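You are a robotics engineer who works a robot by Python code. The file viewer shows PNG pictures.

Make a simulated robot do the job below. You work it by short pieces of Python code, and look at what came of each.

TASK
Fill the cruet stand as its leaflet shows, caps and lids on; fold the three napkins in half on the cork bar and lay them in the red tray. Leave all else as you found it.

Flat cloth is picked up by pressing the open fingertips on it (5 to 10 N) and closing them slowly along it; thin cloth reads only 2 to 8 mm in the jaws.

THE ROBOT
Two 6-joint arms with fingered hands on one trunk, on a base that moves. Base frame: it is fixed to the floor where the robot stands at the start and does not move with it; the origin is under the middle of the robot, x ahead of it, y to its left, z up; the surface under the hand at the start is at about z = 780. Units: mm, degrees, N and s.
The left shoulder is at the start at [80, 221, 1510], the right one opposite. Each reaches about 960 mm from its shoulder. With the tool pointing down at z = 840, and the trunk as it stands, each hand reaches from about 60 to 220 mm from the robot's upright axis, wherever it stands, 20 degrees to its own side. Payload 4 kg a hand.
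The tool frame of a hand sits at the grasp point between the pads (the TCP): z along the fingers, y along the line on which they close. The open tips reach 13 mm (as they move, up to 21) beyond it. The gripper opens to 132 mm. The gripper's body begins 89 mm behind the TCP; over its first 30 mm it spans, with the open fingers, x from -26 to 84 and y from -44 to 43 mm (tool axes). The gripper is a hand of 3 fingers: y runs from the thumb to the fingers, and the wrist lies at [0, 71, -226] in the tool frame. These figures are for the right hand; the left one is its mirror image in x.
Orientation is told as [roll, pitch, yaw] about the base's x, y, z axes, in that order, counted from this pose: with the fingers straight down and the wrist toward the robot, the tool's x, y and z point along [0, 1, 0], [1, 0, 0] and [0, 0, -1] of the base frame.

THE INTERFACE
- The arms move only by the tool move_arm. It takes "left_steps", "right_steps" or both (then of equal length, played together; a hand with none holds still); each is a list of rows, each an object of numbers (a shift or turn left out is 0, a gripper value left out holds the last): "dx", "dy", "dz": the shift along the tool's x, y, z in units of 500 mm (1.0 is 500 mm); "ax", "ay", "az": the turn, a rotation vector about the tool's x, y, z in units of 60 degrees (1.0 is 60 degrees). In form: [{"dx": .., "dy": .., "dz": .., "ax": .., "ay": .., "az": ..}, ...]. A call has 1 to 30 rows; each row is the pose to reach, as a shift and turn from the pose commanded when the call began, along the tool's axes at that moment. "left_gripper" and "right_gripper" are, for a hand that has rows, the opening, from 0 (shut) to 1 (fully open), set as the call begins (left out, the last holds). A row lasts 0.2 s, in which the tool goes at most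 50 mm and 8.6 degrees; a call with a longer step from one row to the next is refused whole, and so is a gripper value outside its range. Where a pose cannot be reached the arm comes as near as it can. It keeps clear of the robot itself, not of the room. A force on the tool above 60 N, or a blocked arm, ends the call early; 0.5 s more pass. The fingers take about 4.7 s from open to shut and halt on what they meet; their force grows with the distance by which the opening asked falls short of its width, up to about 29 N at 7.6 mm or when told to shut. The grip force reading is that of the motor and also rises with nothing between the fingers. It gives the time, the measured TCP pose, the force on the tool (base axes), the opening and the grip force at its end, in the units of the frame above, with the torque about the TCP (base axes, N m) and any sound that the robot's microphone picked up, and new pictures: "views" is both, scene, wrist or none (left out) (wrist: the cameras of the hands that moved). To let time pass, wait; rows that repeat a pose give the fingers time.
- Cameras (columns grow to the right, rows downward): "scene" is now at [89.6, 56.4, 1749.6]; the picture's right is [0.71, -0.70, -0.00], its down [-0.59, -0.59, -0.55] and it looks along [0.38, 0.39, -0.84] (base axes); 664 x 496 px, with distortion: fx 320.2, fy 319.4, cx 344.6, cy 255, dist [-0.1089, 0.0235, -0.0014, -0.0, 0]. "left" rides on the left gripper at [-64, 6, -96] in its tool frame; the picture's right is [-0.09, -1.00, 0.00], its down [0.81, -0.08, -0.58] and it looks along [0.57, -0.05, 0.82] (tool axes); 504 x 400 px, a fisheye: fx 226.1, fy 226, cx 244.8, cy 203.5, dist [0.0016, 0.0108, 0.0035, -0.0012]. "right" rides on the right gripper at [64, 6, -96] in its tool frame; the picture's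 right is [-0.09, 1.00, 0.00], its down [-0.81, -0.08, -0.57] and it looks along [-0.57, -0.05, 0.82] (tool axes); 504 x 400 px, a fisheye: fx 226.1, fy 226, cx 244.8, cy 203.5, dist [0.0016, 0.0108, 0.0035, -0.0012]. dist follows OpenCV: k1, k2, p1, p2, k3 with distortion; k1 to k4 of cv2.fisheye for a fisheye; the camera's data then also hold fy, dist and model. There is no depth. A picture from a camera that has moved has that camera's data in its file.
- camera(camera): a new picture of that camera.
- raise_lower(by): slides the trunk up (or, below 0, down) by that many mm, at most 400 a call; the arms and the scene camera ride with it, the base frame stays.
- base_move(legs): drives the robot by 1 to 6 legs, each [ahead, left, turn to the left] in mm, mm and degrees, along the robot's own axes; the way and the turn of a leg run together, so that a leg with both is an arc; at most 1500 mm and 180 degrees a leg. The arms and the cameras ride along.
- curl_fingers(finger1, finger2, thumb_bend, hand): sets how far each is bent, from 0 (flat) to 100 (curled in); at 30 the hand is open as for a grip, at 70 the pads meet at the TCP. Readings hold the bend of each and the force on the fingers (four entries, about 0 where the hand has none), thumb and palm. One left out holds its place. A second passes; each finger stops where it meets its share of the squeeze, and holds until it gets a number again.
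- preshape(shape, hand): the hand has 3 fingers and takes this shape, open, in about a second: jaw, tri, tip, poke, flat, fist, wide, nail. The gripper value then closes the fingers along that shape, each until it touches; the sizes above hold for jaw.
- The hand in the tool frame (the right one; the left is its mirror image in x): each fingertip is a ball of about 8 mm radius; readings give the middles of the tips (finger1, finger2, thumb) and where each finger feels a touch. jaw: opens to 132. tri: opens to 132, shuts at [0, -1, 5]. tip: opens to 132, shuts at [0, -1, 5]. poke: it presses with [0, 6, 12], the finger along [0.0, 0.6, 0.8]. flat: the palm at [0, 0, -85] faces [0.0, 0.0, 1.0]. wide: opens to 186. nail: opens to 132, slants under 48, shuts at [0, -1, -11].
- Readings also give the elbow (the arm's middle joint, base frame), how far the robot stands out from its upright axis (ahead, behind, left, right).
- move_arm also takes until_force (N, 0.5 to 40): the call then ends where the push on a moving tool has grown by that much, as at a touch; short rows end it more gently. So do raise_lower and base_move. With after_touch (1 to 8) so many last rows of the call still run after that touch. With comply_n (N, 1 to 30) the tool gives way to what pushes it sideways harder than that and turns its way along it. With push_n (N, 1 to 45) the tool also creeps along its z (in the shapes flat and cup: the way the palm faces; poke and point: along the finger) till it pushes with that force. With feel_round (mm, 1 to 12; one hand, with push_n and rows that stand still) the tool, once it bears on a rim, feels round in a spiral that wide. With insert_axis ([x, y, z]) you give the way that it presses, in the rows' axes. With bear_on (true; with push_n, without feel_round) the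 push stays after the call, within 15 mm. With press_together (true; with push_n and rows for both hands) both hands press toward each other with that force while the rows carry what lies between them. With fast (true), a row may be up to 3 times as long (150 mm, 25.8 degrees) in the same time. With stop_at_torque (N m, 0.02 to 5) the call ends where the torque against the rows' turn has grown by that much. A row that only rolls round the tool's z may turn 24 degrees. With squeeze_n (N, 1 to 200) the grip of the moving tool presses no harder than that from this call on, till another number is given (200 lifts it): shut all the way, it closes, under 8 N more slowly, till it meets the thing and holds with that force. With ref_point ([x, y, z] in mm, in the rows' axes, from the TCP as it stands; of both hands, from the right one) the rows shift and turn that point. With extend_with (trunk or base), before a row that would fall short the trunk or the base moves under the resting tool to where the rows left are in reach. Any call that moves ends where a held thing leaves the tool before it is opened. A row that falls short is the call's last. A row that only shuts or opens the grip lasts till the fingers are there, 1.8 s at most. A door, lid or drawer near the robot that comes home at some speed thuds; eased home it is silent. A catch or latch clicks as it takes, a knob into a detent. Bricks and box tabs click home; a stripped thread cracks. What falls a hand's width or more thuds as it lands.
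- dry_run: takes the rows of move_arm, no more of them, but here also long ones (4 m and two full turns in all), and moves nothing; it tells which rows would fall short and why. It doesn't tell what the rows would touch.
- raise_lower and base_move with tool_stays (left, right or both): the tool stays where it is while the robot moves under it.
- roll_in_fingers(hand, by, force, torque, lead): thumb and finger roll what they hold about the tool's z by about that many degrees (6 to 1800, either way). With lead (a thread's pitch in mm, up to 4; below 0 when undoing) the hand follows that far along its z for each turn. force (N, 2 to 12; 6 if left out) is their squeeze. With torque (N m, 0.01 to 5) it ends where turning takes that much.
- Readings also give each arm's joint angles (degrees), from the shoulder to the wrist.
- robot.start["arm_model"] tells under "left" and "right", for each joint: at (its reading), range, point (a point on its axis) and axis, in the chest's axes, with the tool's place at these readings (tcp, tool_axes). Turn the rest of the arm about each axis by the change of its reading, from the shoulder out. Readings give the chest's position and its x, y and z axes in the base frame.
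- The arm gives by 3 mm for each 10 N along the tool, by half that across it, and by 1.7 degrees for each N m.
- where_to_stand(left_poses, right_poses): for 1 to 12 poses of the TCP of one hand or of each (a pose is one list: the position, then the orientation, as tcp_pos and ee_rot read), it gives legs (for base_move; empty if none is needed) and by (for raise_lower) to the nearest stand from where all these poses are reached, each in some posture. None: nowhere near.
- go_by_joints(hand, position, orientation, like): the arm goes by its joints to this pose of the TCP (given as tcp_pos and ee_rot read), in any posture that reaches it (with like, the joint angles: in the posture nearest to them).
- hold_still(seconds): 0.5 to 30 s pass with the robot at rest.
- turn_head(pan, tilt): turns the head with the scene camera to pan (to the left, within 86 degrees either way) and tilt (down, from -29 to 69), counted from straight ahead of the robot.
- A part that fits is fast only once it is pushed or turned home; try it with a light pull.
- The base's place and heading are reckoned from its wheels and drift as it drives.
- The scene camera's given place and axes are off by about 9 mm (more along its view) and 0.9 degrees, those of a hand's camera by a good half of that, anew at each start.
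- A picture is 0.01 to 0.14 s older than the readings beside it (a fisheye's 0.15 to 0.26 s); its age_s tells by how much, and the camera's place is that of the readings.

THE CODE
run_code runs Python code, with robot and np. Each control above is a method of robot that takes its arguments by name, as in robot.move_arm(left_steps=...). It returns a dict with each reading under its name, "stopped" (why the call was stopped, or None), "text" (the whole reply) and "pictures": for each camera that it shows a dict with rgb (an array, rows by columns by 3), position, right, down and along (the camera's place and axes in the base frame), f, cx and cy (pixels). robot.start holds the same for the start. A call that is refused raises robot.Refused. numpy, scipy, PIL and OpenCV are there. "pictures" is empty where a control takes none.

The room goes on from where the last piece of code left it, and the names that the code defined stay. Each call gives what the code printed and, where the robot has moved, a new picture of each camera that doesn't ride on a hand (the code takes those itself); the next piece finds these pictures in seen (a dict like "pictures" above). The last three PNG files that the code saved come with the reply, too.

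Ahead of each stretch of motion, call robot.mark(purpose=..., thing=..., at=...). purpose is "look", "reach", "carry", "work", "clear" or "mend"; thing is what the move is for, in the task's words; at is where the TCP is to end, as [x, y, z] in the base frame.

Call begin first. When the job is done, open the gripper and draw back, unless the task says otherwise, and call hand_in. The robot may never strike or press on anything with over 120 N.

Request:
begin()

```text
The code runs in /workdir/runs/start0.
clock: 0.0
left_tcp_pos: [606.1, 221.9, 931.3]
left_ee_rot: [-0.1, -28.6, 0.1]
left_wrist_force: [0.0, 0.0, 0.0]
left_moment: [0.0, 0.0, 0.0]
left_finger_gap: 131.9
left_grasp_force: 0.0
left_shape: jaw
left_bend: [30.0, 30.0, 30.0]
left_finger forces: [0.0, 0.1, 0.0, 0.0, 0.1, 0.1]
left_fingertips: [[-12.3, 73.9, 5.4], [11.7, 74.2, 5.3], [0.5, -74.8, 3.8]]
left_joint angles: [0.0, 14.8, 0.0, 82.8, 0.0, -108.8, 0.0]
left_elbow: [213.0, 221.0, 1157.0]
right_tcp_pos: [527.7, 88.8, 929.8]
right_ee_rot: [-0.1, 0.1, 0.0]
right_wrist_force: [0.0, 0.0, 0.0]
right_moment: [0.0, 0.0, 0.0]
right_finger_gap: 131.9
right_grasp_force: 0.1
right_shape: jaw
right_bend: [30.0, 30.0, 30.0]
right_finger forces: [0.0, 0.0, 0.1, 0.1, 0.0, 0.0]
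right_fingertips: [[11.0, 74.7, 5.1], [-11.2, 73.9, 5.1], [-0.5, -75.0, 4.6]]
right_joint angles: [-30.9, 39.6, 0.0, 42.0, 21.4, -115.6, 34.3]
right_elbow: [310.0, -83.0, 1245.0]
trunk travel left (down, up): [-763.0, 77.0]
robot x, y, heading: [-3.8, -4.2, 0.0]
stands out: [680.0, 290.0, 290.0, 320.0]
chest position: [4.4, 1.3, 1509.9]
chest axes: [[1.0, 0.0, -0.0029], [0.0, 1.0, -0.0009], [0.0029, 0.0009, 1.0]]
head pan, tilt: [45.2, 56.7]
at 0 s; pictures: scene
```

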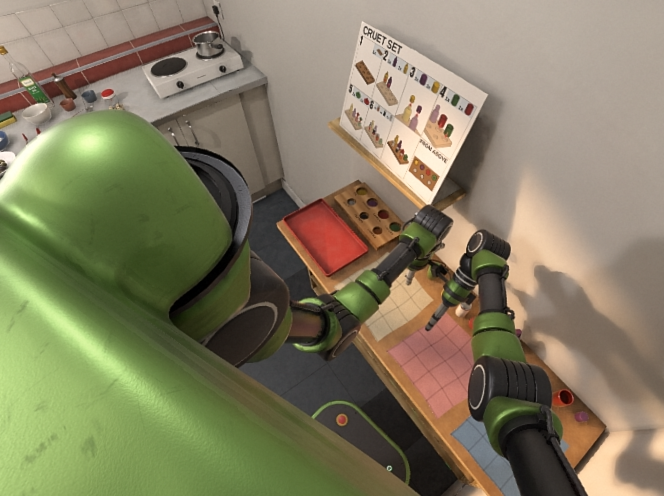

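```python
from PIL import Image
import cv2, json
print(robot.start.keys())
for k,v in robot.start.items():
    if k not in('pictures','text'): print(k, v)
p=robot.start['pictures']['scene']
print({k:v for k,v in p.items() if k!='rgb'})
def save(p,name,scale=2,crop=None):
    im=Image.fromarray(p['rgb'] if isinstance(p,dict) else p)
    if crop: im=im.crop(crop)
    im=im.resize((int(im.width*scale),int(im.height*scale)),Image.LANCZOS)
    im.save(name)
save(p,'s0.png',5,(320,10,500,210))
L=robot.camera(camera='left')['pictures']['left']
R=robot.camera(camera='right')['pictures']['right']
print({k:v for k,v in L.items() if k!='rgb'})
save(L,'l0.png',2); save(R,'r0.png',2)
```

```text
dict_keys(['stopped', 'text', 'clock', 'left_tcp_pos', 'left_ee_rot', 'left_wrist_force', 'left_moment', 'left_finger_gap', 'left_grasp_force', 'left_shape', 'left_bend', 'left_finger forces', 'left_fingertips', 'left_joint angles', 'left_elbow', 'right_tcp_pos', 'right_ee_rot', 'right_wrist_force', 'right_moment', 'right_finger_gap', 'right_grasp_force', 'right_shape', 'right_bend', 'right_finger forces', 'right_fingertips', 'right_joint angles', 'right_elbow', 'trunk travel left (down, up)', 'robot x, y, heading', 'stands out', 'chest position', 'chest axes', 'head pan, tilt', 'pictures', 'arm_model'])
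stopped None
clock 0.0
left_tcp_pos [606.1, 221.9, 931.3]
left_ee_rot [-0.1, -28.6, 0.1]
left_wrist_force [0.0, 0.0, 0.0]
left_moment [0.0, 0.0, 0.0]
left_finger_gap 131.9
left_grasp_force 0.0
left_shape jaw
left_bend [30.0, 30.0, 30.0]
left_finger forces [0.0, 0.1, 0.0, 0.0, 0.1, 0.1]
left_fingertips [[-12.3, 73.9, 5.4], [11.7, 74.2, 5.3], [0.5, -74.8, 3.8]]
left_joint angles [0.0, 14.8, 0.0, 82.8, 0.0, -108.8, 0.0]
left_elbow [213.0, 221.0, 1157.0]
right_tcp_pos [527.7, 88.8, 929.8]
right_ee_rot [-0.1, 0.1, 0.0]
right_wrist_force [0.0, 0.0, 0.0]
right_moment [0.0, 0.0, 0.0]
right_finger_gap 131.9
right_grasp_force 0.1
right_shape jaw
right_bend [30.0, 30.0, 30.0]
right_finger forces [0.0, 0.0, 0.1, 0.1, 0.0, 0.0]
right_fingertips [[11.0, 74.7, 5.1], [-11.2, 73.9, 5.1], [-0.5, -75.0, 4.6]]
right_joint angles [-30.9, 39.6, 0.0, 42.0, 21.4, -115.6, 34.3]
right_elbow [310.0, -83.0, 1245.0]
trunk travel left (down, up) [-763.0, 77.0]
robot x, y, heading [-3.8, -4.2, 0.0]
stands out [680.0, 290.0, 290.0, 320.0]
chest position [4.4, 1.3, 1509.9]
chest axes [[1.0, 0.0, -0.0029], [0.0, 1.0, -0.0009], [0.0029, 0.0009, 1.0]]
head pan, tilt [45.2, 56.7]
arm_model {'left': {'at': [0.03, 14.83, 0.0, 82.81, 0.0, -108.84, 0.01], 'range': [[-107.0, 107.0], [-66.0, 124.0], [0.0, 0.0], [2.0, 147.0], [-164.0, 164.0], [-115.0, 115.0], [-172.0, 172.0]], 'point': [[75.3, 219.4, 104.2], [75.6, 219.5, 0.6], [104.7, 219.6, -108.1], [209.3, 219.9, -351.9], [322.9, 220.0, -374.6], [553.3, 220.0, -343.0], [539.9, 220.1, -411.7]], 'axis': [[-0.0029, -0.0009, 1.0], [0.0005, -1.0, -0.0009], [0.0, 0.0, 0.0], [0.0005, -1.0, -0.0009], [-0.9907, -0.0004, -0.1357], [0.0005, -1.0, -0.0008], [0.1915, -0.0007, 0.9815]], 'slides': [False, False, False, False, False, False, False], 'tcp': [600.7, 220.3, -574.7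], 'tool_axes': [[-0.0006, 1.0, 0.0008], [0.875, 0.0001, 0.4842], [0.4842, 0.001, -0.875]]}, 'right': {'at': [-30.94, 39.55, 0.0, 41.98, 21.42, -115.55, 34.3], 'range': [[-107.0, 107.0], [-66.0, 124.0], [0.0, 0.0], [2.0, 147.0], [-164.0, 164.0], [-115.0, 115.0], [-172.0, 172.0]], 'point': [[75.3, -222.3, 103.8], [75.6, -222.2, 0.2], [137.3, -185.3, -86.4], [306.3, -84.1, -264.0], [394.5, -31.3, -317.3], [591.9, 87.0, -350.9], [547.2, 87.0, -404.7]], 'axis': [[0.0029, 0.0009, -1.0], [0.5141, -0.8577, 0.0007], [0.0, 0.0, 0.0], [0.5141, -0.8577, 0.0007], [0.8488, 0.5086, -0.1442], [0.4336, -0.8258, -0.3607], [-0.6391, 0.0004, -0.7691]], 'slides': [False, False, False, False, False, False, False], 'tcp': [522.3, 87.1, -576.8], 'tool_axes': [[-0.0002, 1.0, 0.0007], [1.0, 0.0002, 0.0048], [0.0048, 0.0007, -1.0]]}}
{'position': array([  89.6,   56.4, 1749.6]), 'right': array([ 0.7099, -0.7043, -0.0014]), 'down': array([-0.5904, -0.5941, -0.5463]), 'along': array([ 0.3839,  0.3887, -0.8376]), 'f': 320.2, 'cx': 344.6, 'cy': 255.0, 'fy': 319.4, 'dist': array([-0.1089,  0.0235, -0.0014, -0.    ,  0.    ]), 'model': 'radial', 'age_s': 0.036}
{'position': array([ 566. ,  158.7, 1019.7]), 'right': array([-0.8743, -0.0946, -0.4761]), 'down': array([-0.3431,  0.8142,  0.4684]), 'along': array([ 0.3434,  0.5729, -0.7442]), 'f': 226.1, 'cx': 244.8, 'cy': 203.5, 'fy': 226.0, 'dist': array([ 0.0016,  0.0108,  0.0035, -0.0012]), 'model': 'fisheye', 'age_s': 0.2}
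at 0 s; pictures: s0.png, l0.png, r0.png
```

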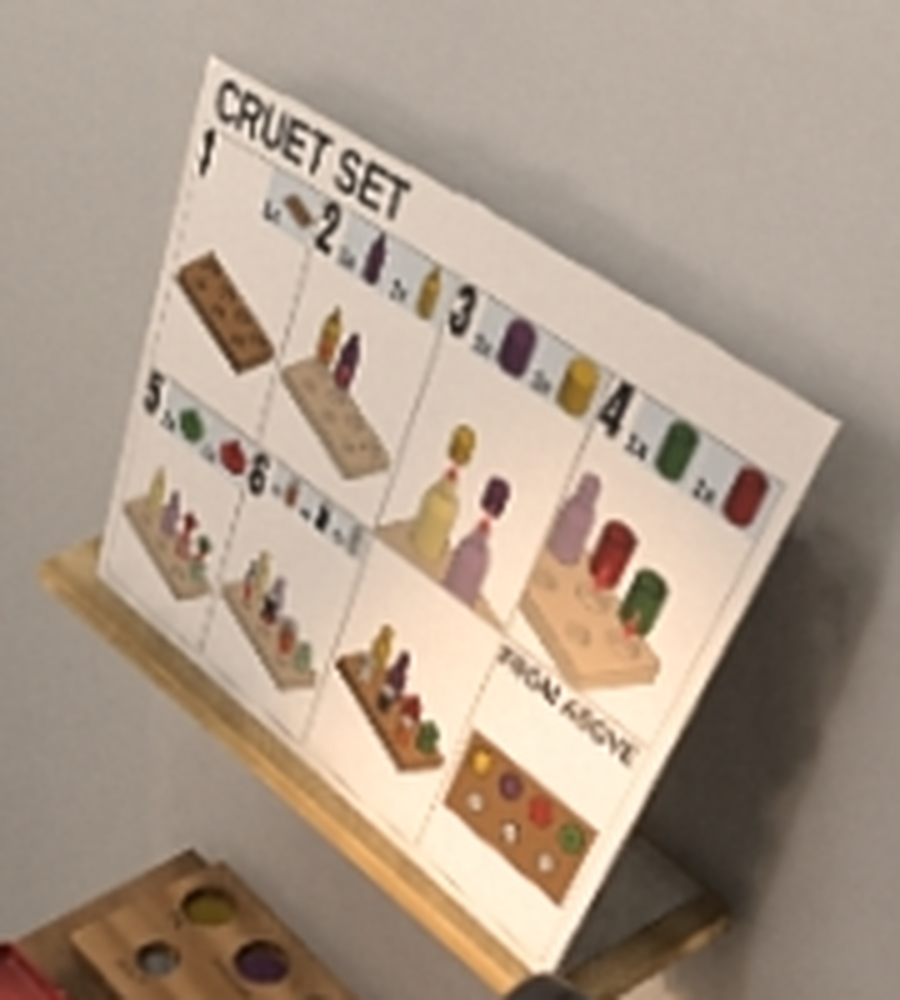

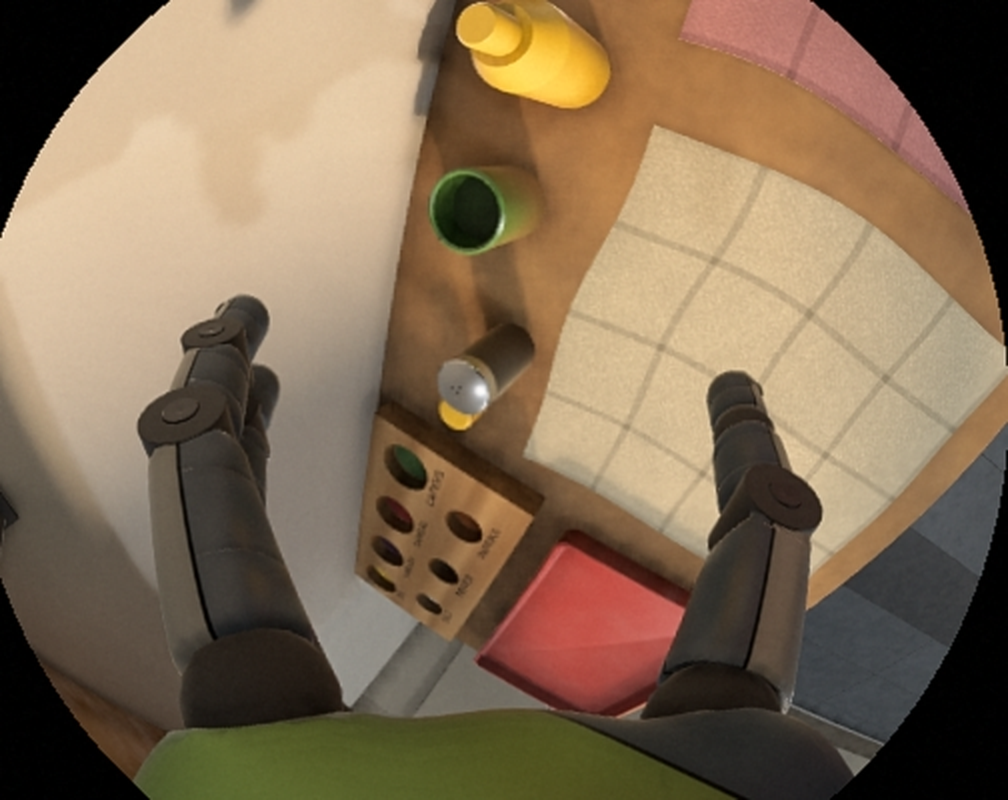

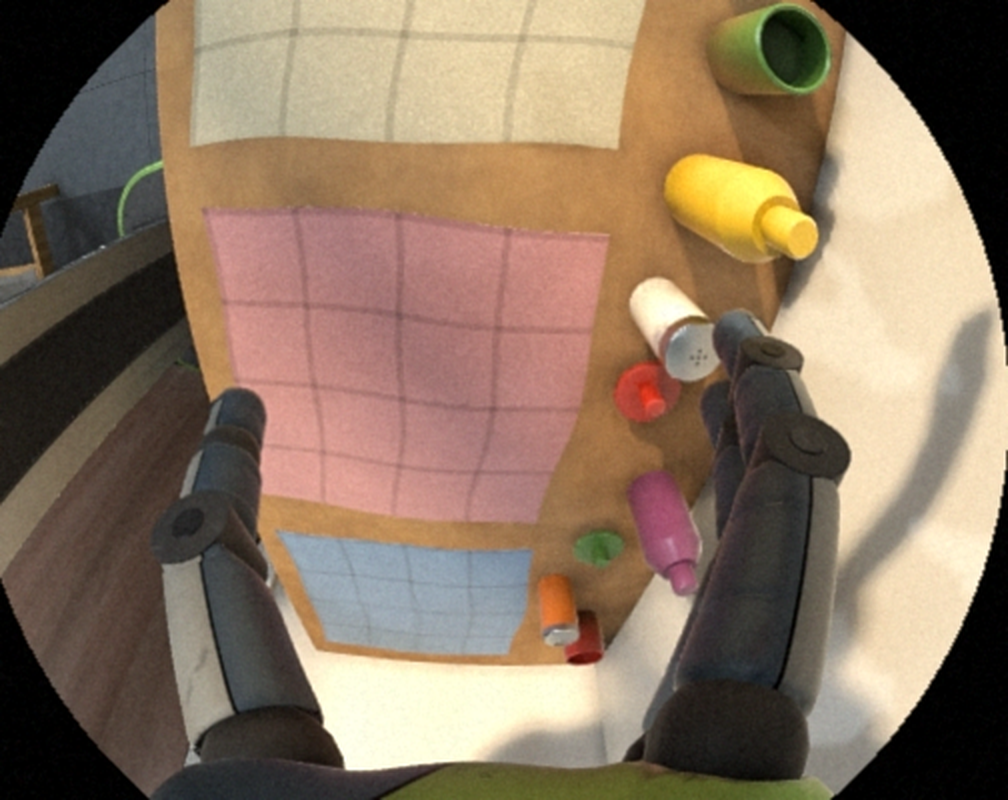

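```python
from scipy.spatial.transform import Rotation as Rot
def cam(name,n=1):
    ps=[robot.camera(camera=name)['pictures'][name] for i in range(n)]
    p=dict(ps[0]); 
    if n>1: p['rgb']=np.clip(np.mean([q['rgb'].astype(float) for q in ps],0)+.5,0,255).astype(np.uint8)
    return p
def Kof(p): return np.array([[p['f'],0,p['cx']],[0,p.get('fy',p['f']),p['cy']],[0,0,1.]])
def Rof(p): return np.array([p['right'],p['down'],p['along']])
def proj(p,X):
    X=np.atleast_2d(np.array(X,float)); c=(X-p['position'])@Rof(p).T
    d=p['dist']
    if p['model']=='fisheye':
        r=np.hypot(c[:,0],c[:,1]); th=np.arctan2(r,c[:,2])
        td=th*(1+d[0]*th**2+d[1]*th**4+d[2]*th**6+d[3]*th**8)
        s=td/np.maximum(r,1e-9); x=c[:,0]*s;y=c[:,1]*s
    else:
        a=c[:,0]/c[:,2];b=c[:,1]/c[:,2];r2=a*a+b*b
        k=1+d[0]*r2+d[1]*r2**2+d[4]*r2**3
        x=a*k+2*d[2]*a*b+d[3]*(r2+2*a*a); y=b*k+d[2]*(r2+2*b*b)+2*d[3]*a*b
        x=np.where(c[:,2]>0,x,-99)
    return np.stack([x*p['f']+p['cx'],y*p['fy']+p['cy']],1)
def ray(p,uv):
    uv=np.atleast_2d(np.array(uv,float)); d=p['dist']
    if p['model']=='fisheye':
        x=(uv[:,0]-p['cx'])/p['f'];y=(uv[:,1]-p['cy'])/p['fy'];td=np.hypot(x,y);th=td.copy()
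        for i in range(20):
            f=th*(1+d[0]*th**2+d[1]*th**4+d[2]*th**6+d[3]*th**8)-td
            th-=f/(1+3*d[0]*th**2+5*d[1]*th**4+7*d[2]*th**6+9*d[3]*th**8)
        s=np.sin(th)/np.maximum(td,1e-9); c=np.stack([x*s,y*s,np.cos(th)],1)
    else:
        n=cv2.undistortPointsIter(uv.reshape(-1,1,2),Kof(p),np.array(d),None,None,(3,50,1e-9)).reshape(-1,2)
        c=np.c_[n,np.ones(len(n))]; c/=np.linalg.norm(c,axis=1)[:,None]
    return c@Rof(p)
def onz(p,uv,z=780):
    r=ray(p,uv); t=(z-p['position'][2])/r[:,2]; return np.round(p['position']+r*t[:,None],1)
def tri(obs):
    A=np.zeros((3,3));b=np.zeros(3);rs=[]
    for p,uv in obs:
        r=ray(p,uv)[0];M=np.eye(3)-np.outer(r,r);A+=M;b+=M@p['position'];rs.append((M,p['position']))
    X=np.linalg.solve(A,b); return np.round(X,1),[round(float(np.linalg.norm(M@(X-c))),1) for M,c in rs]
def ortho(p,x0,x1,y0,y1,z=780,s=1.0,grid=50,name=None):
    # picture: up=+x, right=-y
    ys=np.arange(y1,y0,-1/s);xs=np.arange(x1,x0,-1/s)
    Y,X=np.meshgrid(ys,xs);uv=proj(p,np.c_[X.ravel(),Y.ravel(),np.full(X.size,z)]).astype(np.float32)
    im=cv2.remap(p['rgb'],uv[:,0].reshape(X.shape),uv[:,1].reshape(X.shape),cv2.INTER_CUBIC)
    if grid:
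        for x in range(int(np.ceil(x0/grid))*grid,int(x1),grid):
            r=int(round((x1-x)*s)); cv2.line(im,(0,r),(8,r),(0,255,255),1); cv2.putText(im,str(x),(10,r+4),0,0.4,(0,255,255),1)
            for y in range(int(np.ceil(y0/grid))*grid,int(y1),grid):
                c=int(round((y1-y)*s)); cv2.drawMarker(im,(c,r),(0,255,255),0,5,1)
        for y in range(int(np.ceil(y0/grid))*grid,int(y1),grid):
            c=int(round((y1-y)*s)); cv2.putText(im,str(y),(c-12,12),0,0.4,(0,255,255),1)
    if name: Image.fromarray(im).save(name)
    return im
S0=cam('scene',8); L0=cam('left',8); R0=cam('right',8)
src=np.float32([[320+210/5,10+55/5],[320+840/5,10+420/5],[320+545/5,10+985/5],[320+100/5,10+575/5]])-0.5
H=cv2.getPerspectiveTransform(np.float32([[0,0],[1400,0],[1400,1000],[0,1000]]),src)
im=cv2.warpPerspective(S0['rgb'],H,(1400,1000),flags=cv2.INTER_LANCZOS4|cv2.WARP_INVERSE_MAP)
Image.fromarray(im).save('leaf.png')
ortho(S0,300,850,-600,800,name='o1.png')
save(S0,'s1.png',2)
```

```text
at 0 s; pictures: leaf.png, o1.png, s1.png
```

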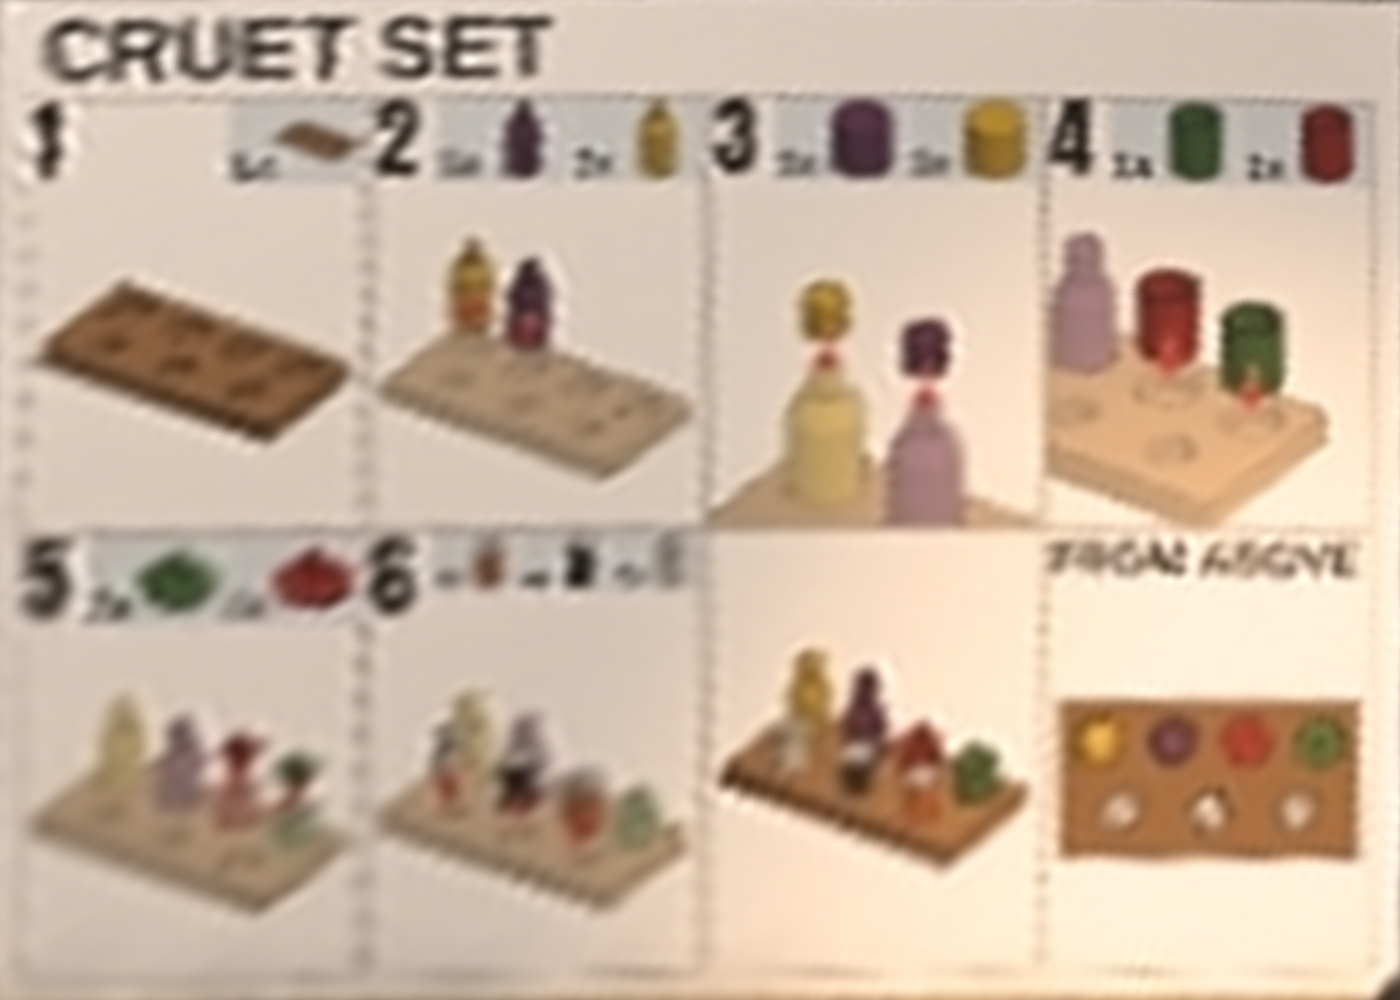

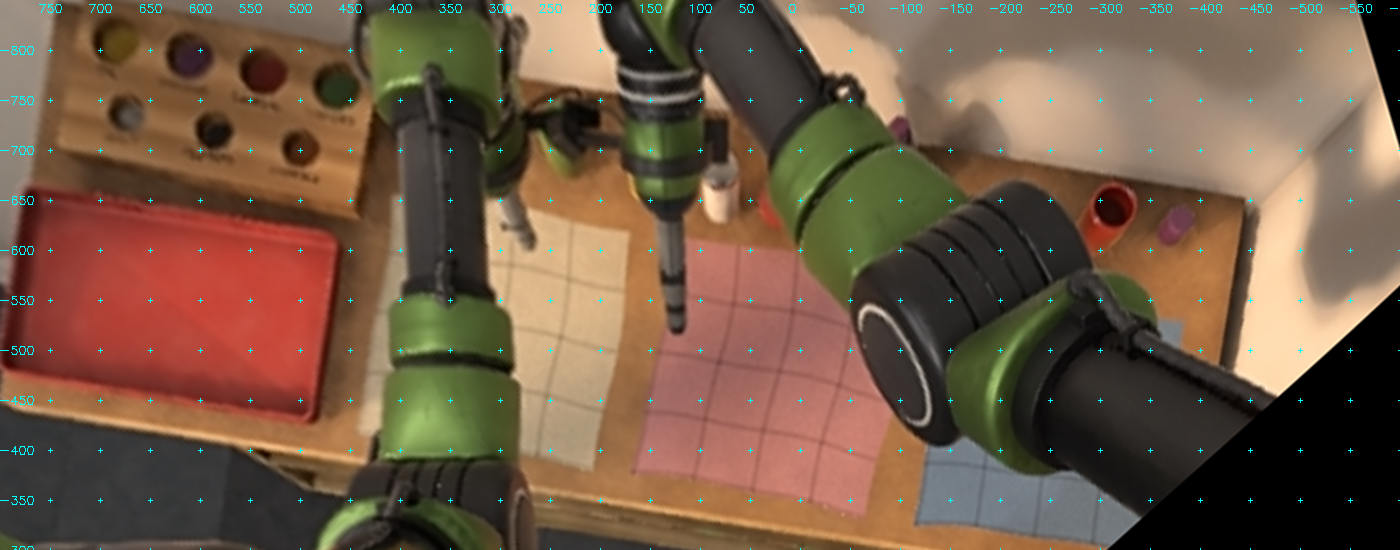

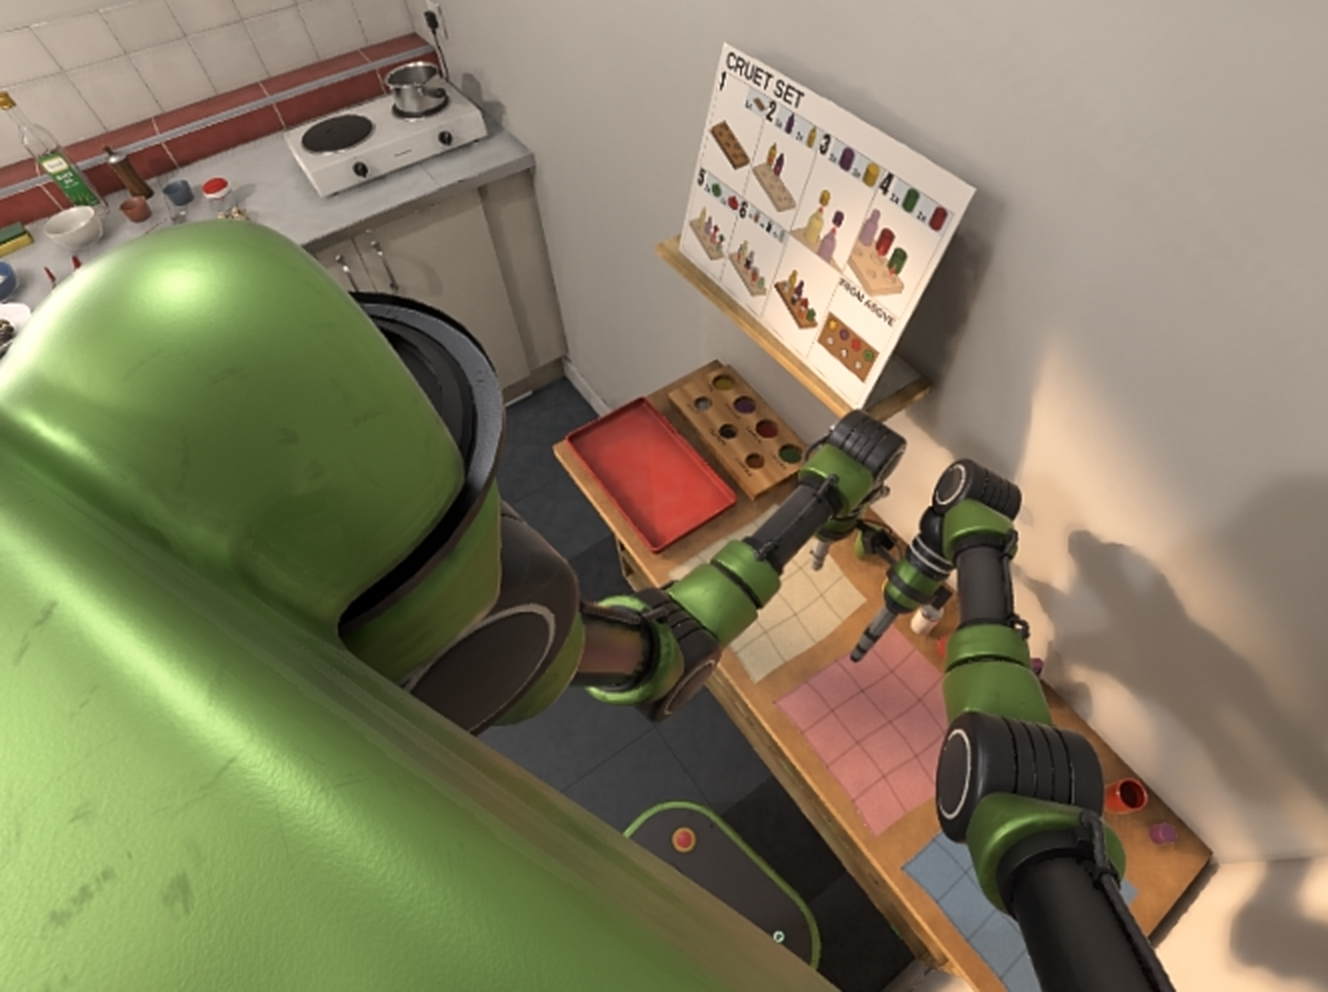

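```python
ortho(L0,350,850,-50,800,s=1.5,name='oL.png')
ortho(R0,250,800,-500,350,s=1.5,name='oR.png')
save(S0,'s2.png',5,(260,100,500,290))
print(onz(S0,[[553/2,446/2],[716/2,362/2],[1211/2,852/2],[1150/2,938/2],[968/2,988/2]]))
```

```text
[[ 450.9  799.   780. ]
 [ 841.9  735.2  780. ]
 [ 650.6 -443.4  780. ]
 [ 487.  -423.1  780. ]
 [ 270.  -267.7  780. ]]
at 0 s; pictures: oL.png, oR.png, s2.png
```

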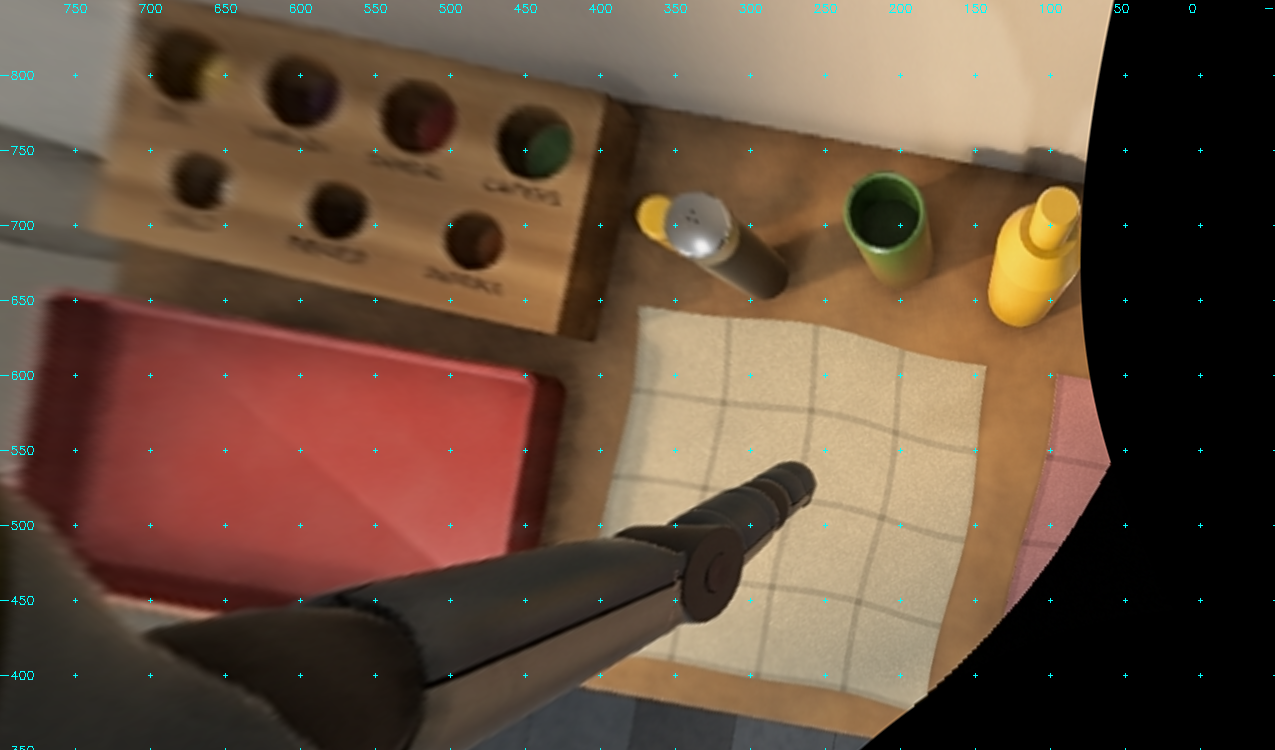

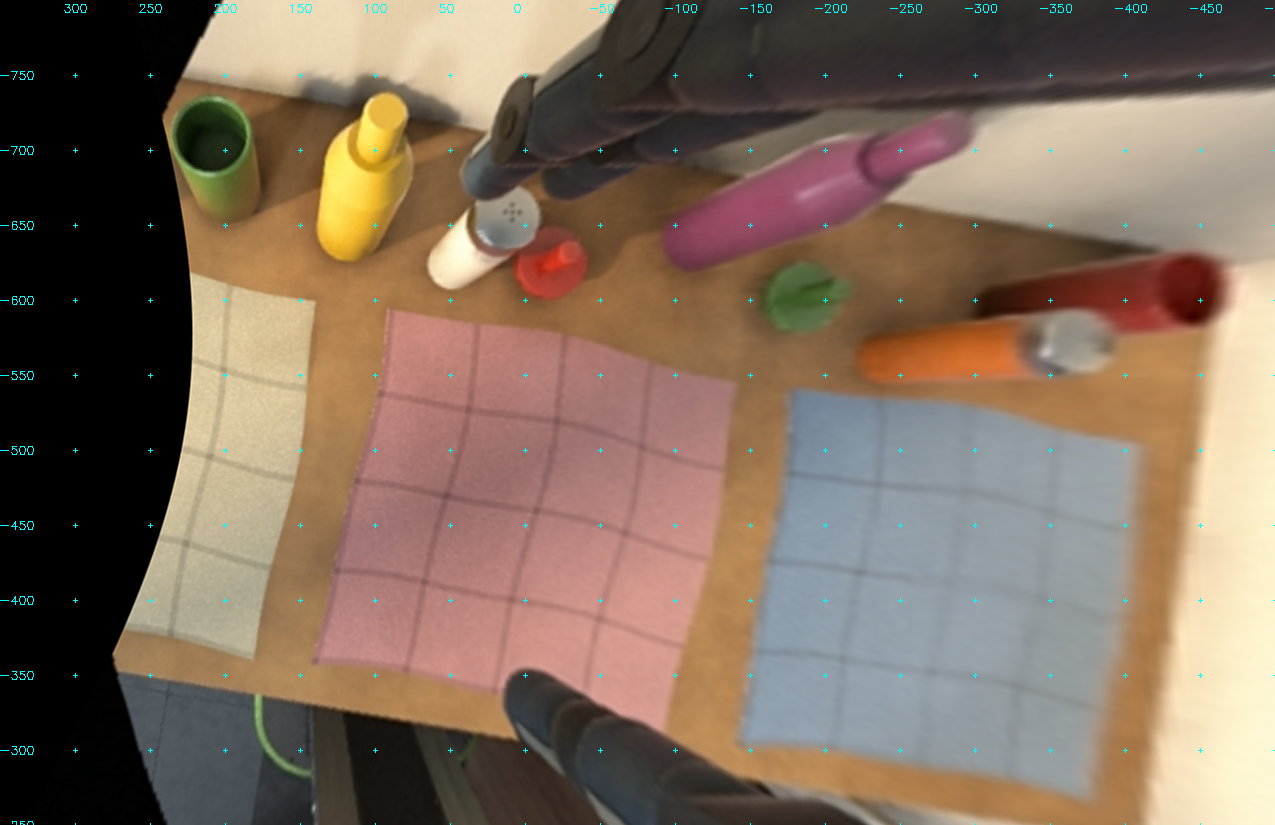

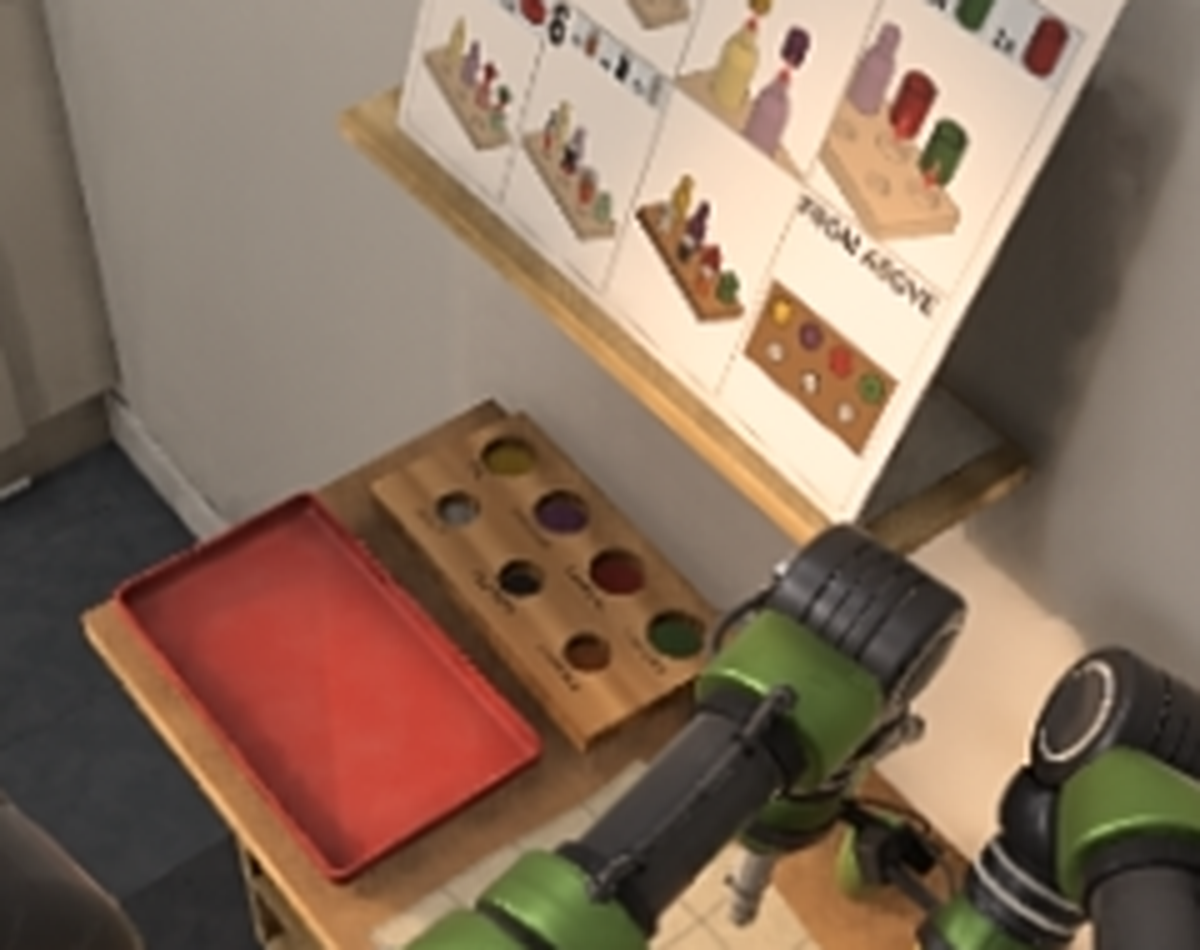

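```python
def gridim(p,crop,scale,name,step=10):
    x0,y0,x1,y1=crop
    M=np.float32([[1/scale,0,x0],[0,1/scale,y0]])
    im=cv2.warpAffine(p['rgb'],M,(int((x1-x0)*scale),int((y1-y0)*scale)),flags=cv2.INTER_CUBIC|cv2.WARP_INVERSE_MAP)
    for x in range(int(np.ceil(x0/step))*step,x1,step):
        c=int((x-x0)*scale); cv2.line(im,(c,0),(c,6),(0,255,255),1); cv2.putText(im,str(x),(c-12,18),0,0.38,(0,255,255),1)
    for y in range(int(np.ceil(y0/step))*step,y1,step):
        r=int((y-y0)*scale); cv2.line(im,(0,r),(6,r),(0,255,255),1); cv2.putText(im,str(y),(8,r+4),0,0.38,(0,255,255),1)
    if name: Image.fromarray(im).save(name)
    return im
def onplane(p,uv,P0,n):
    r=ray(p,uv); n=np.array(n,float); t=((np.array(P0)-p['position'])@n)/(r@n); return np.round(p['position']+r*t[:,None],1)
nw=np.array([1,-0.171,0]);nw/=np.linalg.norm(nw)
wallS=[841.9,735.2,780]
print(onplane(S0,[[466,192],[465,195.5]],wallS,nw))
zs=onplane(S0,[[466,192]],wallS,nw)[0][2]
print(onz(S0,[[260+340/5,100+118/5],[260+815/5,100+530/5],[260+400/5,100+122/5],[260+842/5,100+520/5]],zs))
print(onplane(S0,[[362,21],[488,94]],wallS,nw))
ortho(S0,300,700,-200,450,s=2,name='oS.png')
```

```text
[[ 760.6  260.  1120.4]
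 [ 760.4  258.6 1107.8]]
[[ 702.9  753.3 1120.4]
 [ 632.8  312.4 1120.4]
 [ 727.5  722.2 1120.4]
 [ 648.9  306.6 1120.4]]
[[ 844.1  747.9 1394.8]
 [ 767.7  301.1 1387.5]]
at 0 s; pictures: oS.png
```

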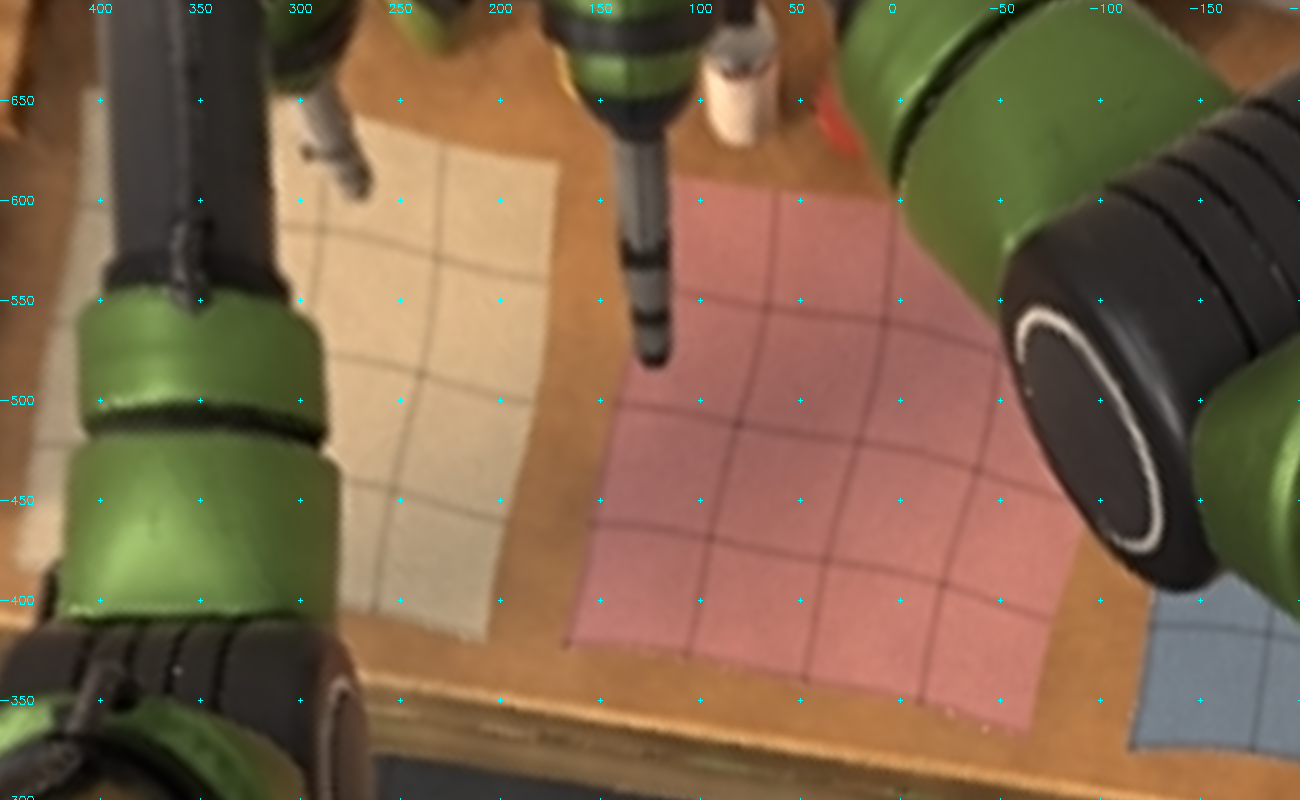

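```python
from scipy.optimize import least_squares
PIC={'S0':S0,'L0':L0,'R0':R0}; CAMOF={'S0':'scene','L0':'left','R0':'right'}; STA={'S0':0,'L0':0,'R0':0}
OBS=[]  # (pic, pointname, uv, sigma)
def add_o(pic,x1,y1,s,d,z=780,sig=0.5,p=None):
    for k,(c,r) in d.items():
        OBS.append((pic,k,proj(p or PIC[pic],[x1-r/s,y1-c/s,z])[0],sig))
add_o('S0',700,450,2,dict(c04=(558,162),c14=(548,281),c24=(533,402),c34=(503,520),c44=(486,641),c03=(443,147),c13=(438,258),c23=(421,374),c33=(394,489),c43=(374,612),c12=(321,231),c00=(83,90),
 p11=(767,308),p12=(886,323),p21=(738,425),p22=(858,441),p23=(977,468),p31=(710,538),p32=(826,562),p33=(942,584),p40=(565,645),p01=(777,191),p20=(617,405),p30=(592,523),p34=(1050,618),b40=(1129,749),b31=(1268,633)),sig=0.3)
add_o('R0',800,350,1.5,dict(c04=(315,301),c14=(306,387),c24=(294,478),c34=(270,567),c44=(255,658),c03=(230,287),c13=(223,370),c23=(210,456),c33=(188,544),c43=(172,637),
 p00=(388,310),p01=(478,325),p11=(469,408),p12=(558,421),p13=(642,445),p21=(446,496),p22=(536,511),p23=(625,533),p31=(425,581),p32=(513,600),p33=(599,618),p40=(313,662),p20=(357,481),p30=(336,569),p34=(682,645),b40=(738,745),b31=(848,654)),sig=0.7)
add_o('L0',850,800,1.5,dict(c00=(639,307),c04=(986,366),c14=(976,452),c24=(965,539),c34=(941,626),c03=(902,350),c13=(896,432),c23=(882,518),c33=(859,603),c43=(845,692),c12=(815,409),p00=(1056,374),
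 Wgreen=(535,143),Wred=(419,117),Wpurple=(301,91),Wyellow=(185,66),Wpap=(474,241),Wpep=(338,211),Wsalt=(200,181),Wfr=(557,333)),sig=0.7)
for k,(c,r) in dict(Wyellow=(508,457),Wpurple=(561,513),Wred=(617,572),Wgreen=(676,634),Wsalt=(455,509),Wpep=(520,579),Wpap=(587,651),Wfr=(585,742)).items():
    OBS.append(('S0',k,np.array([260+(c+.5)/5-.5,100+(r+.5)/5-.5]),0.4))
# tops seen by both hand cameras
add_o('L0',850,800,1.5,dict(Tgreen=(885,213),Tyel=(1057,208)),sig=0.7)
add_o('R0',800,350,1.5,dict(Tgreen=(212,136),Tyel=(385,115)),sig=0.7)
CORR={c:np.zeros(6) for c in('scene','left','right')}; SC={0:np.zeros(3)}
def fix(p,c,sta=None,corr=None,sc=None):
    k=(corr or CORR)[c]; R=Rof(p); q=dict(p)
    R2=Rot.from_rotvec(k[3:]).as_matrix().T@R; pos=p['position']+k[:3]@R
    if sta is not None:
        s=(sc or SC)[sta]; Rz=Rot.from_euler('z',s[2]).as_matrix(); pos=Rz@pos+[s[0],s[1],0]; R2=R2@Rz.T
    q['position']=pos;q['right'],q['down'],q['along']=R2; return q
PTS={}; ZT=780.; ZS=810.
def BA(verbose=True,zprior=(780,5)):
    global ZT,ZS
    names=sorted({o[1] for o in OBS}); stas=[s for s in sorted(SC) if s!=0]
    for n in names:
        if n not in PTS:
            o=[o for o in OBS if o[1]==n]
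            PTS[n]=onz(fix(PIC[o[0][0]],CAMOF[o[0][0]],STA[o[0][0]]),o[0][2],ZS if n[0]=='W' else (850 if n[0]=='T' else ZT))[0]
    x0=np.r_[np.concatenate([CORR[c] for c in('scene','left','right')]),ZT,ZS,np.array([SC[s] for s in stas]).ravel(),np.concatenate([PTS[n] for n in names])]
    idx={n:i for i,n in enumerate(names)}; by={}
    for o in OBS: by.setdefault(o[0],[]).append(o)
    off=20+3*len(stas)
    flat=np.array([n[0] in 'cpb' for n in names]); top=np.array([n[0]=='W' for n in names])
    def un(x):
        return dict(scene=x[:6],left=x[6:12],right=x[12:18]),{0:np.zeros(3),**{s:x[20+3*i:23+3*i] for i,s in enumerate(stas)}},x[off:].reshape(-1,3)
    def res(x,det=False):
        corr,sc,P=un(x); r=[];D={}
        for pic,os in by.items():
            e=(proj(fix(PIC[pic],CAMOF[pic],STA[pic],corr,sc),P[[idx[o[1]] for o in os]])-np.array([o[2] for o in os]))
            D[pic]=(os,e); r.append((e/np.array([o[3] for o in os])[:,None]).ravel())
        if det: return D
        r+=[x[:3]/6,x[3:6]/np.radians(.6),x[6:9]/3,x[9:12]/np.radians(.35),x[12:15]/3,x[15:18]/np.radians(.35),[(x[18]-zprior[0])/zprior[1]],(P[flat,2]-x[18]-1.5)/0.7,(P[top,2]-x[19])/0.2,(P-P0).ravel()/300]
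        for s in stas: r.append(sc[s]/[30,30,0.05])
        return np.concatenate(r)
    P0=x0[off:].reshape(-1,3).copy()
    s=least_squares(res,x0,loss='soft_l1',x_scale='jac')
    corr,sc,P=un(s.x); CORR.update(corr); SC.update(sc); ZT,ZS=s.x[18:20]
    for n in names: PTS[n]=P[idx[n]]
    if verbose:
        sd=np.sqrt(np.diag(np.linalg.pinv(s.jac.T@s.jac)))
        for i,c in enumerate(corr): print(c,corr[c][:3].round(1),np.degrees(corr[c][3:]).round(2),'sd',sd[6*i:6*i+3].round(1),np.degrees(sd[6*i+3:6*i+6]).round(2))
        print('ZT',ZT,sd[18],'ZS',ZS,sd[19],{k:(v[:2].round(1),np.degrees(v[2]).round(2)) for k,v in sc.items()})
        for pic,(os,e) in res(s.x,True).items():
            n=np.linalg.norm(e,axis=1); print(pic,'rms',np.sqrt((n**2).mean()).round(2),[(o[1],round(v,1)) for o,v in zip(os,n) if v>1.6])
BA()
for n in PTS:
    if n[0] in 'WT': print(n,PTS[n].round(1))
```

```text
scene [ 3.1  7.6 -1. ] [-0.86  0.69  0.73] sd [6.1 7.3 5.9] [0.38 0.33 0.34]
left [ 0.8  1.4 -3.4] [ 0.01  0.27 -0.06] sd [2.6 2.5 3.2] [0.27 0.32 0.29]
right [ 2.9 -3.1 -0.1] [-0.15  0.31  0.31] sd [3.  3.3 2.2] [0.21 0.32 0.32]
ZT 779.0300862239314 3.2896661987491638 ZS 802.8456049883952 3.9242565605165405 {0: (array([0., 0.]), np.float64(0.0))}
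S0 rms 0.23 []
R0 rms 0.42 []
L0 rms 0.41 []
Tgreen [672.2 197.1 837.7]
Tyel [649.  120.1 881.1]
Wfr [617.8 403.8 802.8]
Wgreen [734.4 417.7 802.8]
Wpap [675.2 454.7 802.8]
Wpep [692.3 536.1 802.8]
Wpurple [764.4 558.1 802.8]
Wred [749.5 487.7 802.8]
Wsalt [709.6 619.9 802.8]
Wyellow [779.2 628.  802.8]
at 0 s; pictures: none, as the robot has not moved
```

```python
AM=robot.start['arm_model']; ST=dict(robot.start)
R00=np.array([[0,1,0],[1,0,0],[0,0,-1.]]).T
def rpy2R(r): return Rot.from_euler('xyz',r,degrees=True).as_matrix()@R00
def R2rpy(R): return Rot.from_matrix(R@R00.T).as_euler('xyz',degrees=True)
JI=[0,1,3,4,5,6]
def rod(a,t):
    K=np.array([[0,-a[2],a[1]],[a[2],0,-a[0]],[-a[1],a[0],0]]); return np.eye(3)+np.sin(t)*K+(1-np.cos(t))*K@K
MOD={h:dict(at=np.array(AM[h]['at'])[JI],pt=np.array(AM[h]['point'])[JI],ax=np.array([np.array(AM[h]['axis'][i])/np.linalg.norm(AM[h]['axis'][i]) for i in JI]),rg=np.array(AM[h]['range'])[JI],tcp=np.array(AM[h]['tcp']),R=Rot.from_matrix(np.array(AM[h]['tool_axes']).T).as_matrix()) for h in('left','right')}
def chest(st=None):
    st=st or ST; return np.array(st['chest position']),np.array(st['chest axes']).T
def fk(h,q,ch=None):
    m=MOD[h]; c,C=ch or chest(); R=C.copy(); t=c.copy(); P=[];A=[]
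    for i in range(6):
        P.append(R@m['pt'][i]+t);A.append(R@m['ax'][i])
        Ri=rod(m['ax'][i],np.radians(q[i]-m['at'][i])); t=t+R@(m['pt'][i]-Ri@m['pt'][i]); R=R@Ri
    return R@m['tcp']+t,R@m['R'],np.array(P),np.array(A)
def ik(h,p,R,q0,ch=None,it=60,clip=True):
    q=np.array(q0,float); rg=MOD[h]['rg']
    for k in range(it):
        t,Rt,P,A=fk(h,q,ch); e=np.r_[p-t,Rot.from_matrix(R@Rt.T).as_rotvec()*250]
        if np.linalg.norm(e)<0.05: break
        J=np.r_[np.cross(A,t-P).T,A.T*250]; dq=np.degrees(np.linalg.solve(J.T@J+np.eye(6)*30,J.T@e)); mx=np.abs(dq).max()
        q=q+dq*min(1,20/mx)
        if clip: q=np.clip(q,rg[:,0],rg[:,1])
    return q,np.linalg.norm(e)
def qnow(h): return np.array(ST[h+'_joint angles'])[JI]
def pose(h): return np.array(ST[h+'_tcp_pos']),rpy2R(ST[h+'_ee_rot'])
for h in('left','right'):
    t,R,P,A=fk(h,qnow(h)); print(h,t.round(1),R2rpy(R).round(1)); print(((P-t)@R).round(0)); print((A@R).round(2))
def side(h,head,tilt,roll=0):
    # fingers point along heading `head` (deg, base yaw), `tilt` from straight down; camera on the upper side
    a,t=np.radians([head,tilt]); f=np.array([np.cos(a),np.sin(a),0]); z=f*np.sin(t)+np.array([0,0,-np.cos(t)]); up=f*np.cos(t)+np.array([0,0,np.sin(t)])
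    x=up if h=='right' else -up; y=np.cross(z,x); return np.c_[x,y,z]@Rot.from_euler('z',roll,degrees=True).as_matrix()
def mkchest(x,y,hd,z=1510): 
    C=Rot.from_euler('z',hd,degrees=True).as_matrix(); return np.array([x,y,z])+C@[8,5,0],C
def margin(h,q): rg=MOD[h]['rg']; return np.minimum(q-rg[:,0],rg[:,1]-q).min()
S0f=fix(S0,'scene'); 
print(onz(S0f,[[553/2,446/2],[716/2,362/2],[1211/2,852/2],[1150/2,938/2],[968/2,988/2]],779))
wallP=onz(S0f,[[716/2,362/2]],779)[0]; e=onz(S0f,[[1211/2,852/2]],779)[0]; U=(wallP-e)/np.linalg.norm(wallP-e); V=np.array([U[1],-U[0],0]); print(U,V,np.degrees(np.arctan2(V[1],V[0])))
sh=onplane(S0f,[[466,192],[465,195.5]],wallP,V); print(sh)
pp=onz(S0f,[[260+340/5,100+118/5],[260+815/5,100+530/5]],sh[0][2]); print(pp,(pp-wallP)@V)
print({n:round((PTS[n]-wallP)@V,1) for n in PTS if n[0] in 'WT'})
for z in(200,300): print(onz(S0f,[[340,402],[408,465],[315,414]],z))
save(S0,'s3.png',6,(370,190,530,350))
```

```text
left [603.3 220.8 933. ] [ -0.  -28.8  -0. ]
[[  -0. -131. -849.]
 [  -0. -181. -758.]
 [  -0. -234. -385.]
 [  -0. -146. -310.]
 [  -0.   71. -226.]
 [  -0.   26. -172.]]
[[-0.    0.48 -0.88]
 [-1.    0.    0.  ]
 [-1.    0.    0.  ]
 [-0.   -0.93 -0.36]
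 [-1.    0.    0.  ]
 [-0.    0.64 -0.77]]
right [525.6  87.7 932.1] [-0.  -0.1 -0. ]
[[-309. -444. -683.]
 [-309. -444. -579.]
 [-171. -215. -314.]
 [-118. -127. -260.]
 [   0.   71. -226.]
 [   0.   26. -172.]]
[[ 0.   -0.    1.  ]
 [-0.86  0.51  0.  ]
 [-0.86  0.51  0.  ]
 [ 0.51  0.85  0.15]
 [-0.83  0.43  0.36]
 [-0.   -0.64  0.77]]
[[ 447.2  762.2  779. ]
 [ 829.4  691.1  779. ]
 [ 630.8 -472.3  779. ]
 [ 468.1 -449.8  779. ]
 [ 253.5 -290.4  779. ]]
[0.16827237 0.98574054 0.        ] [ 0.98574054 -0.16827237  0.        ] -9.687385959518517
[[ 751.   231.8 1113.8]
 [ 750.7  230.3 1101.2]]
[[ 696.4  716.1 1113.8]
 [ 625.3  286.2 1113.8]] [-135.31030088 -133.0561629 ]
{'Tgreen': np.float64(-71.9), 'Tyel': np.float64(-81.7), 'Wfr': np.float64(-160.2), 'Wgreen': np.float64(-47.6), 'Wpap': np.float64(-112.2), 'Wpep': np.float64(-109.0), 'Wpurple': np.float64(-41.7), 'Wred': np.float64(-44.6), 'Wsalt': np.float64(-106.1), 'Wyellow': np.float64(-38.9)}
[[ 210.1  194.3  200. ]
 [ 225.2 -191.   200. ]
 [  95.7  237.5  200. ]]
[[ 202.2  184.9  300. ]
 [ 216.3 -175.5  300. ]
 [  95.2  225.3  300. ]]
at 0 s; pictures: s3.png
```

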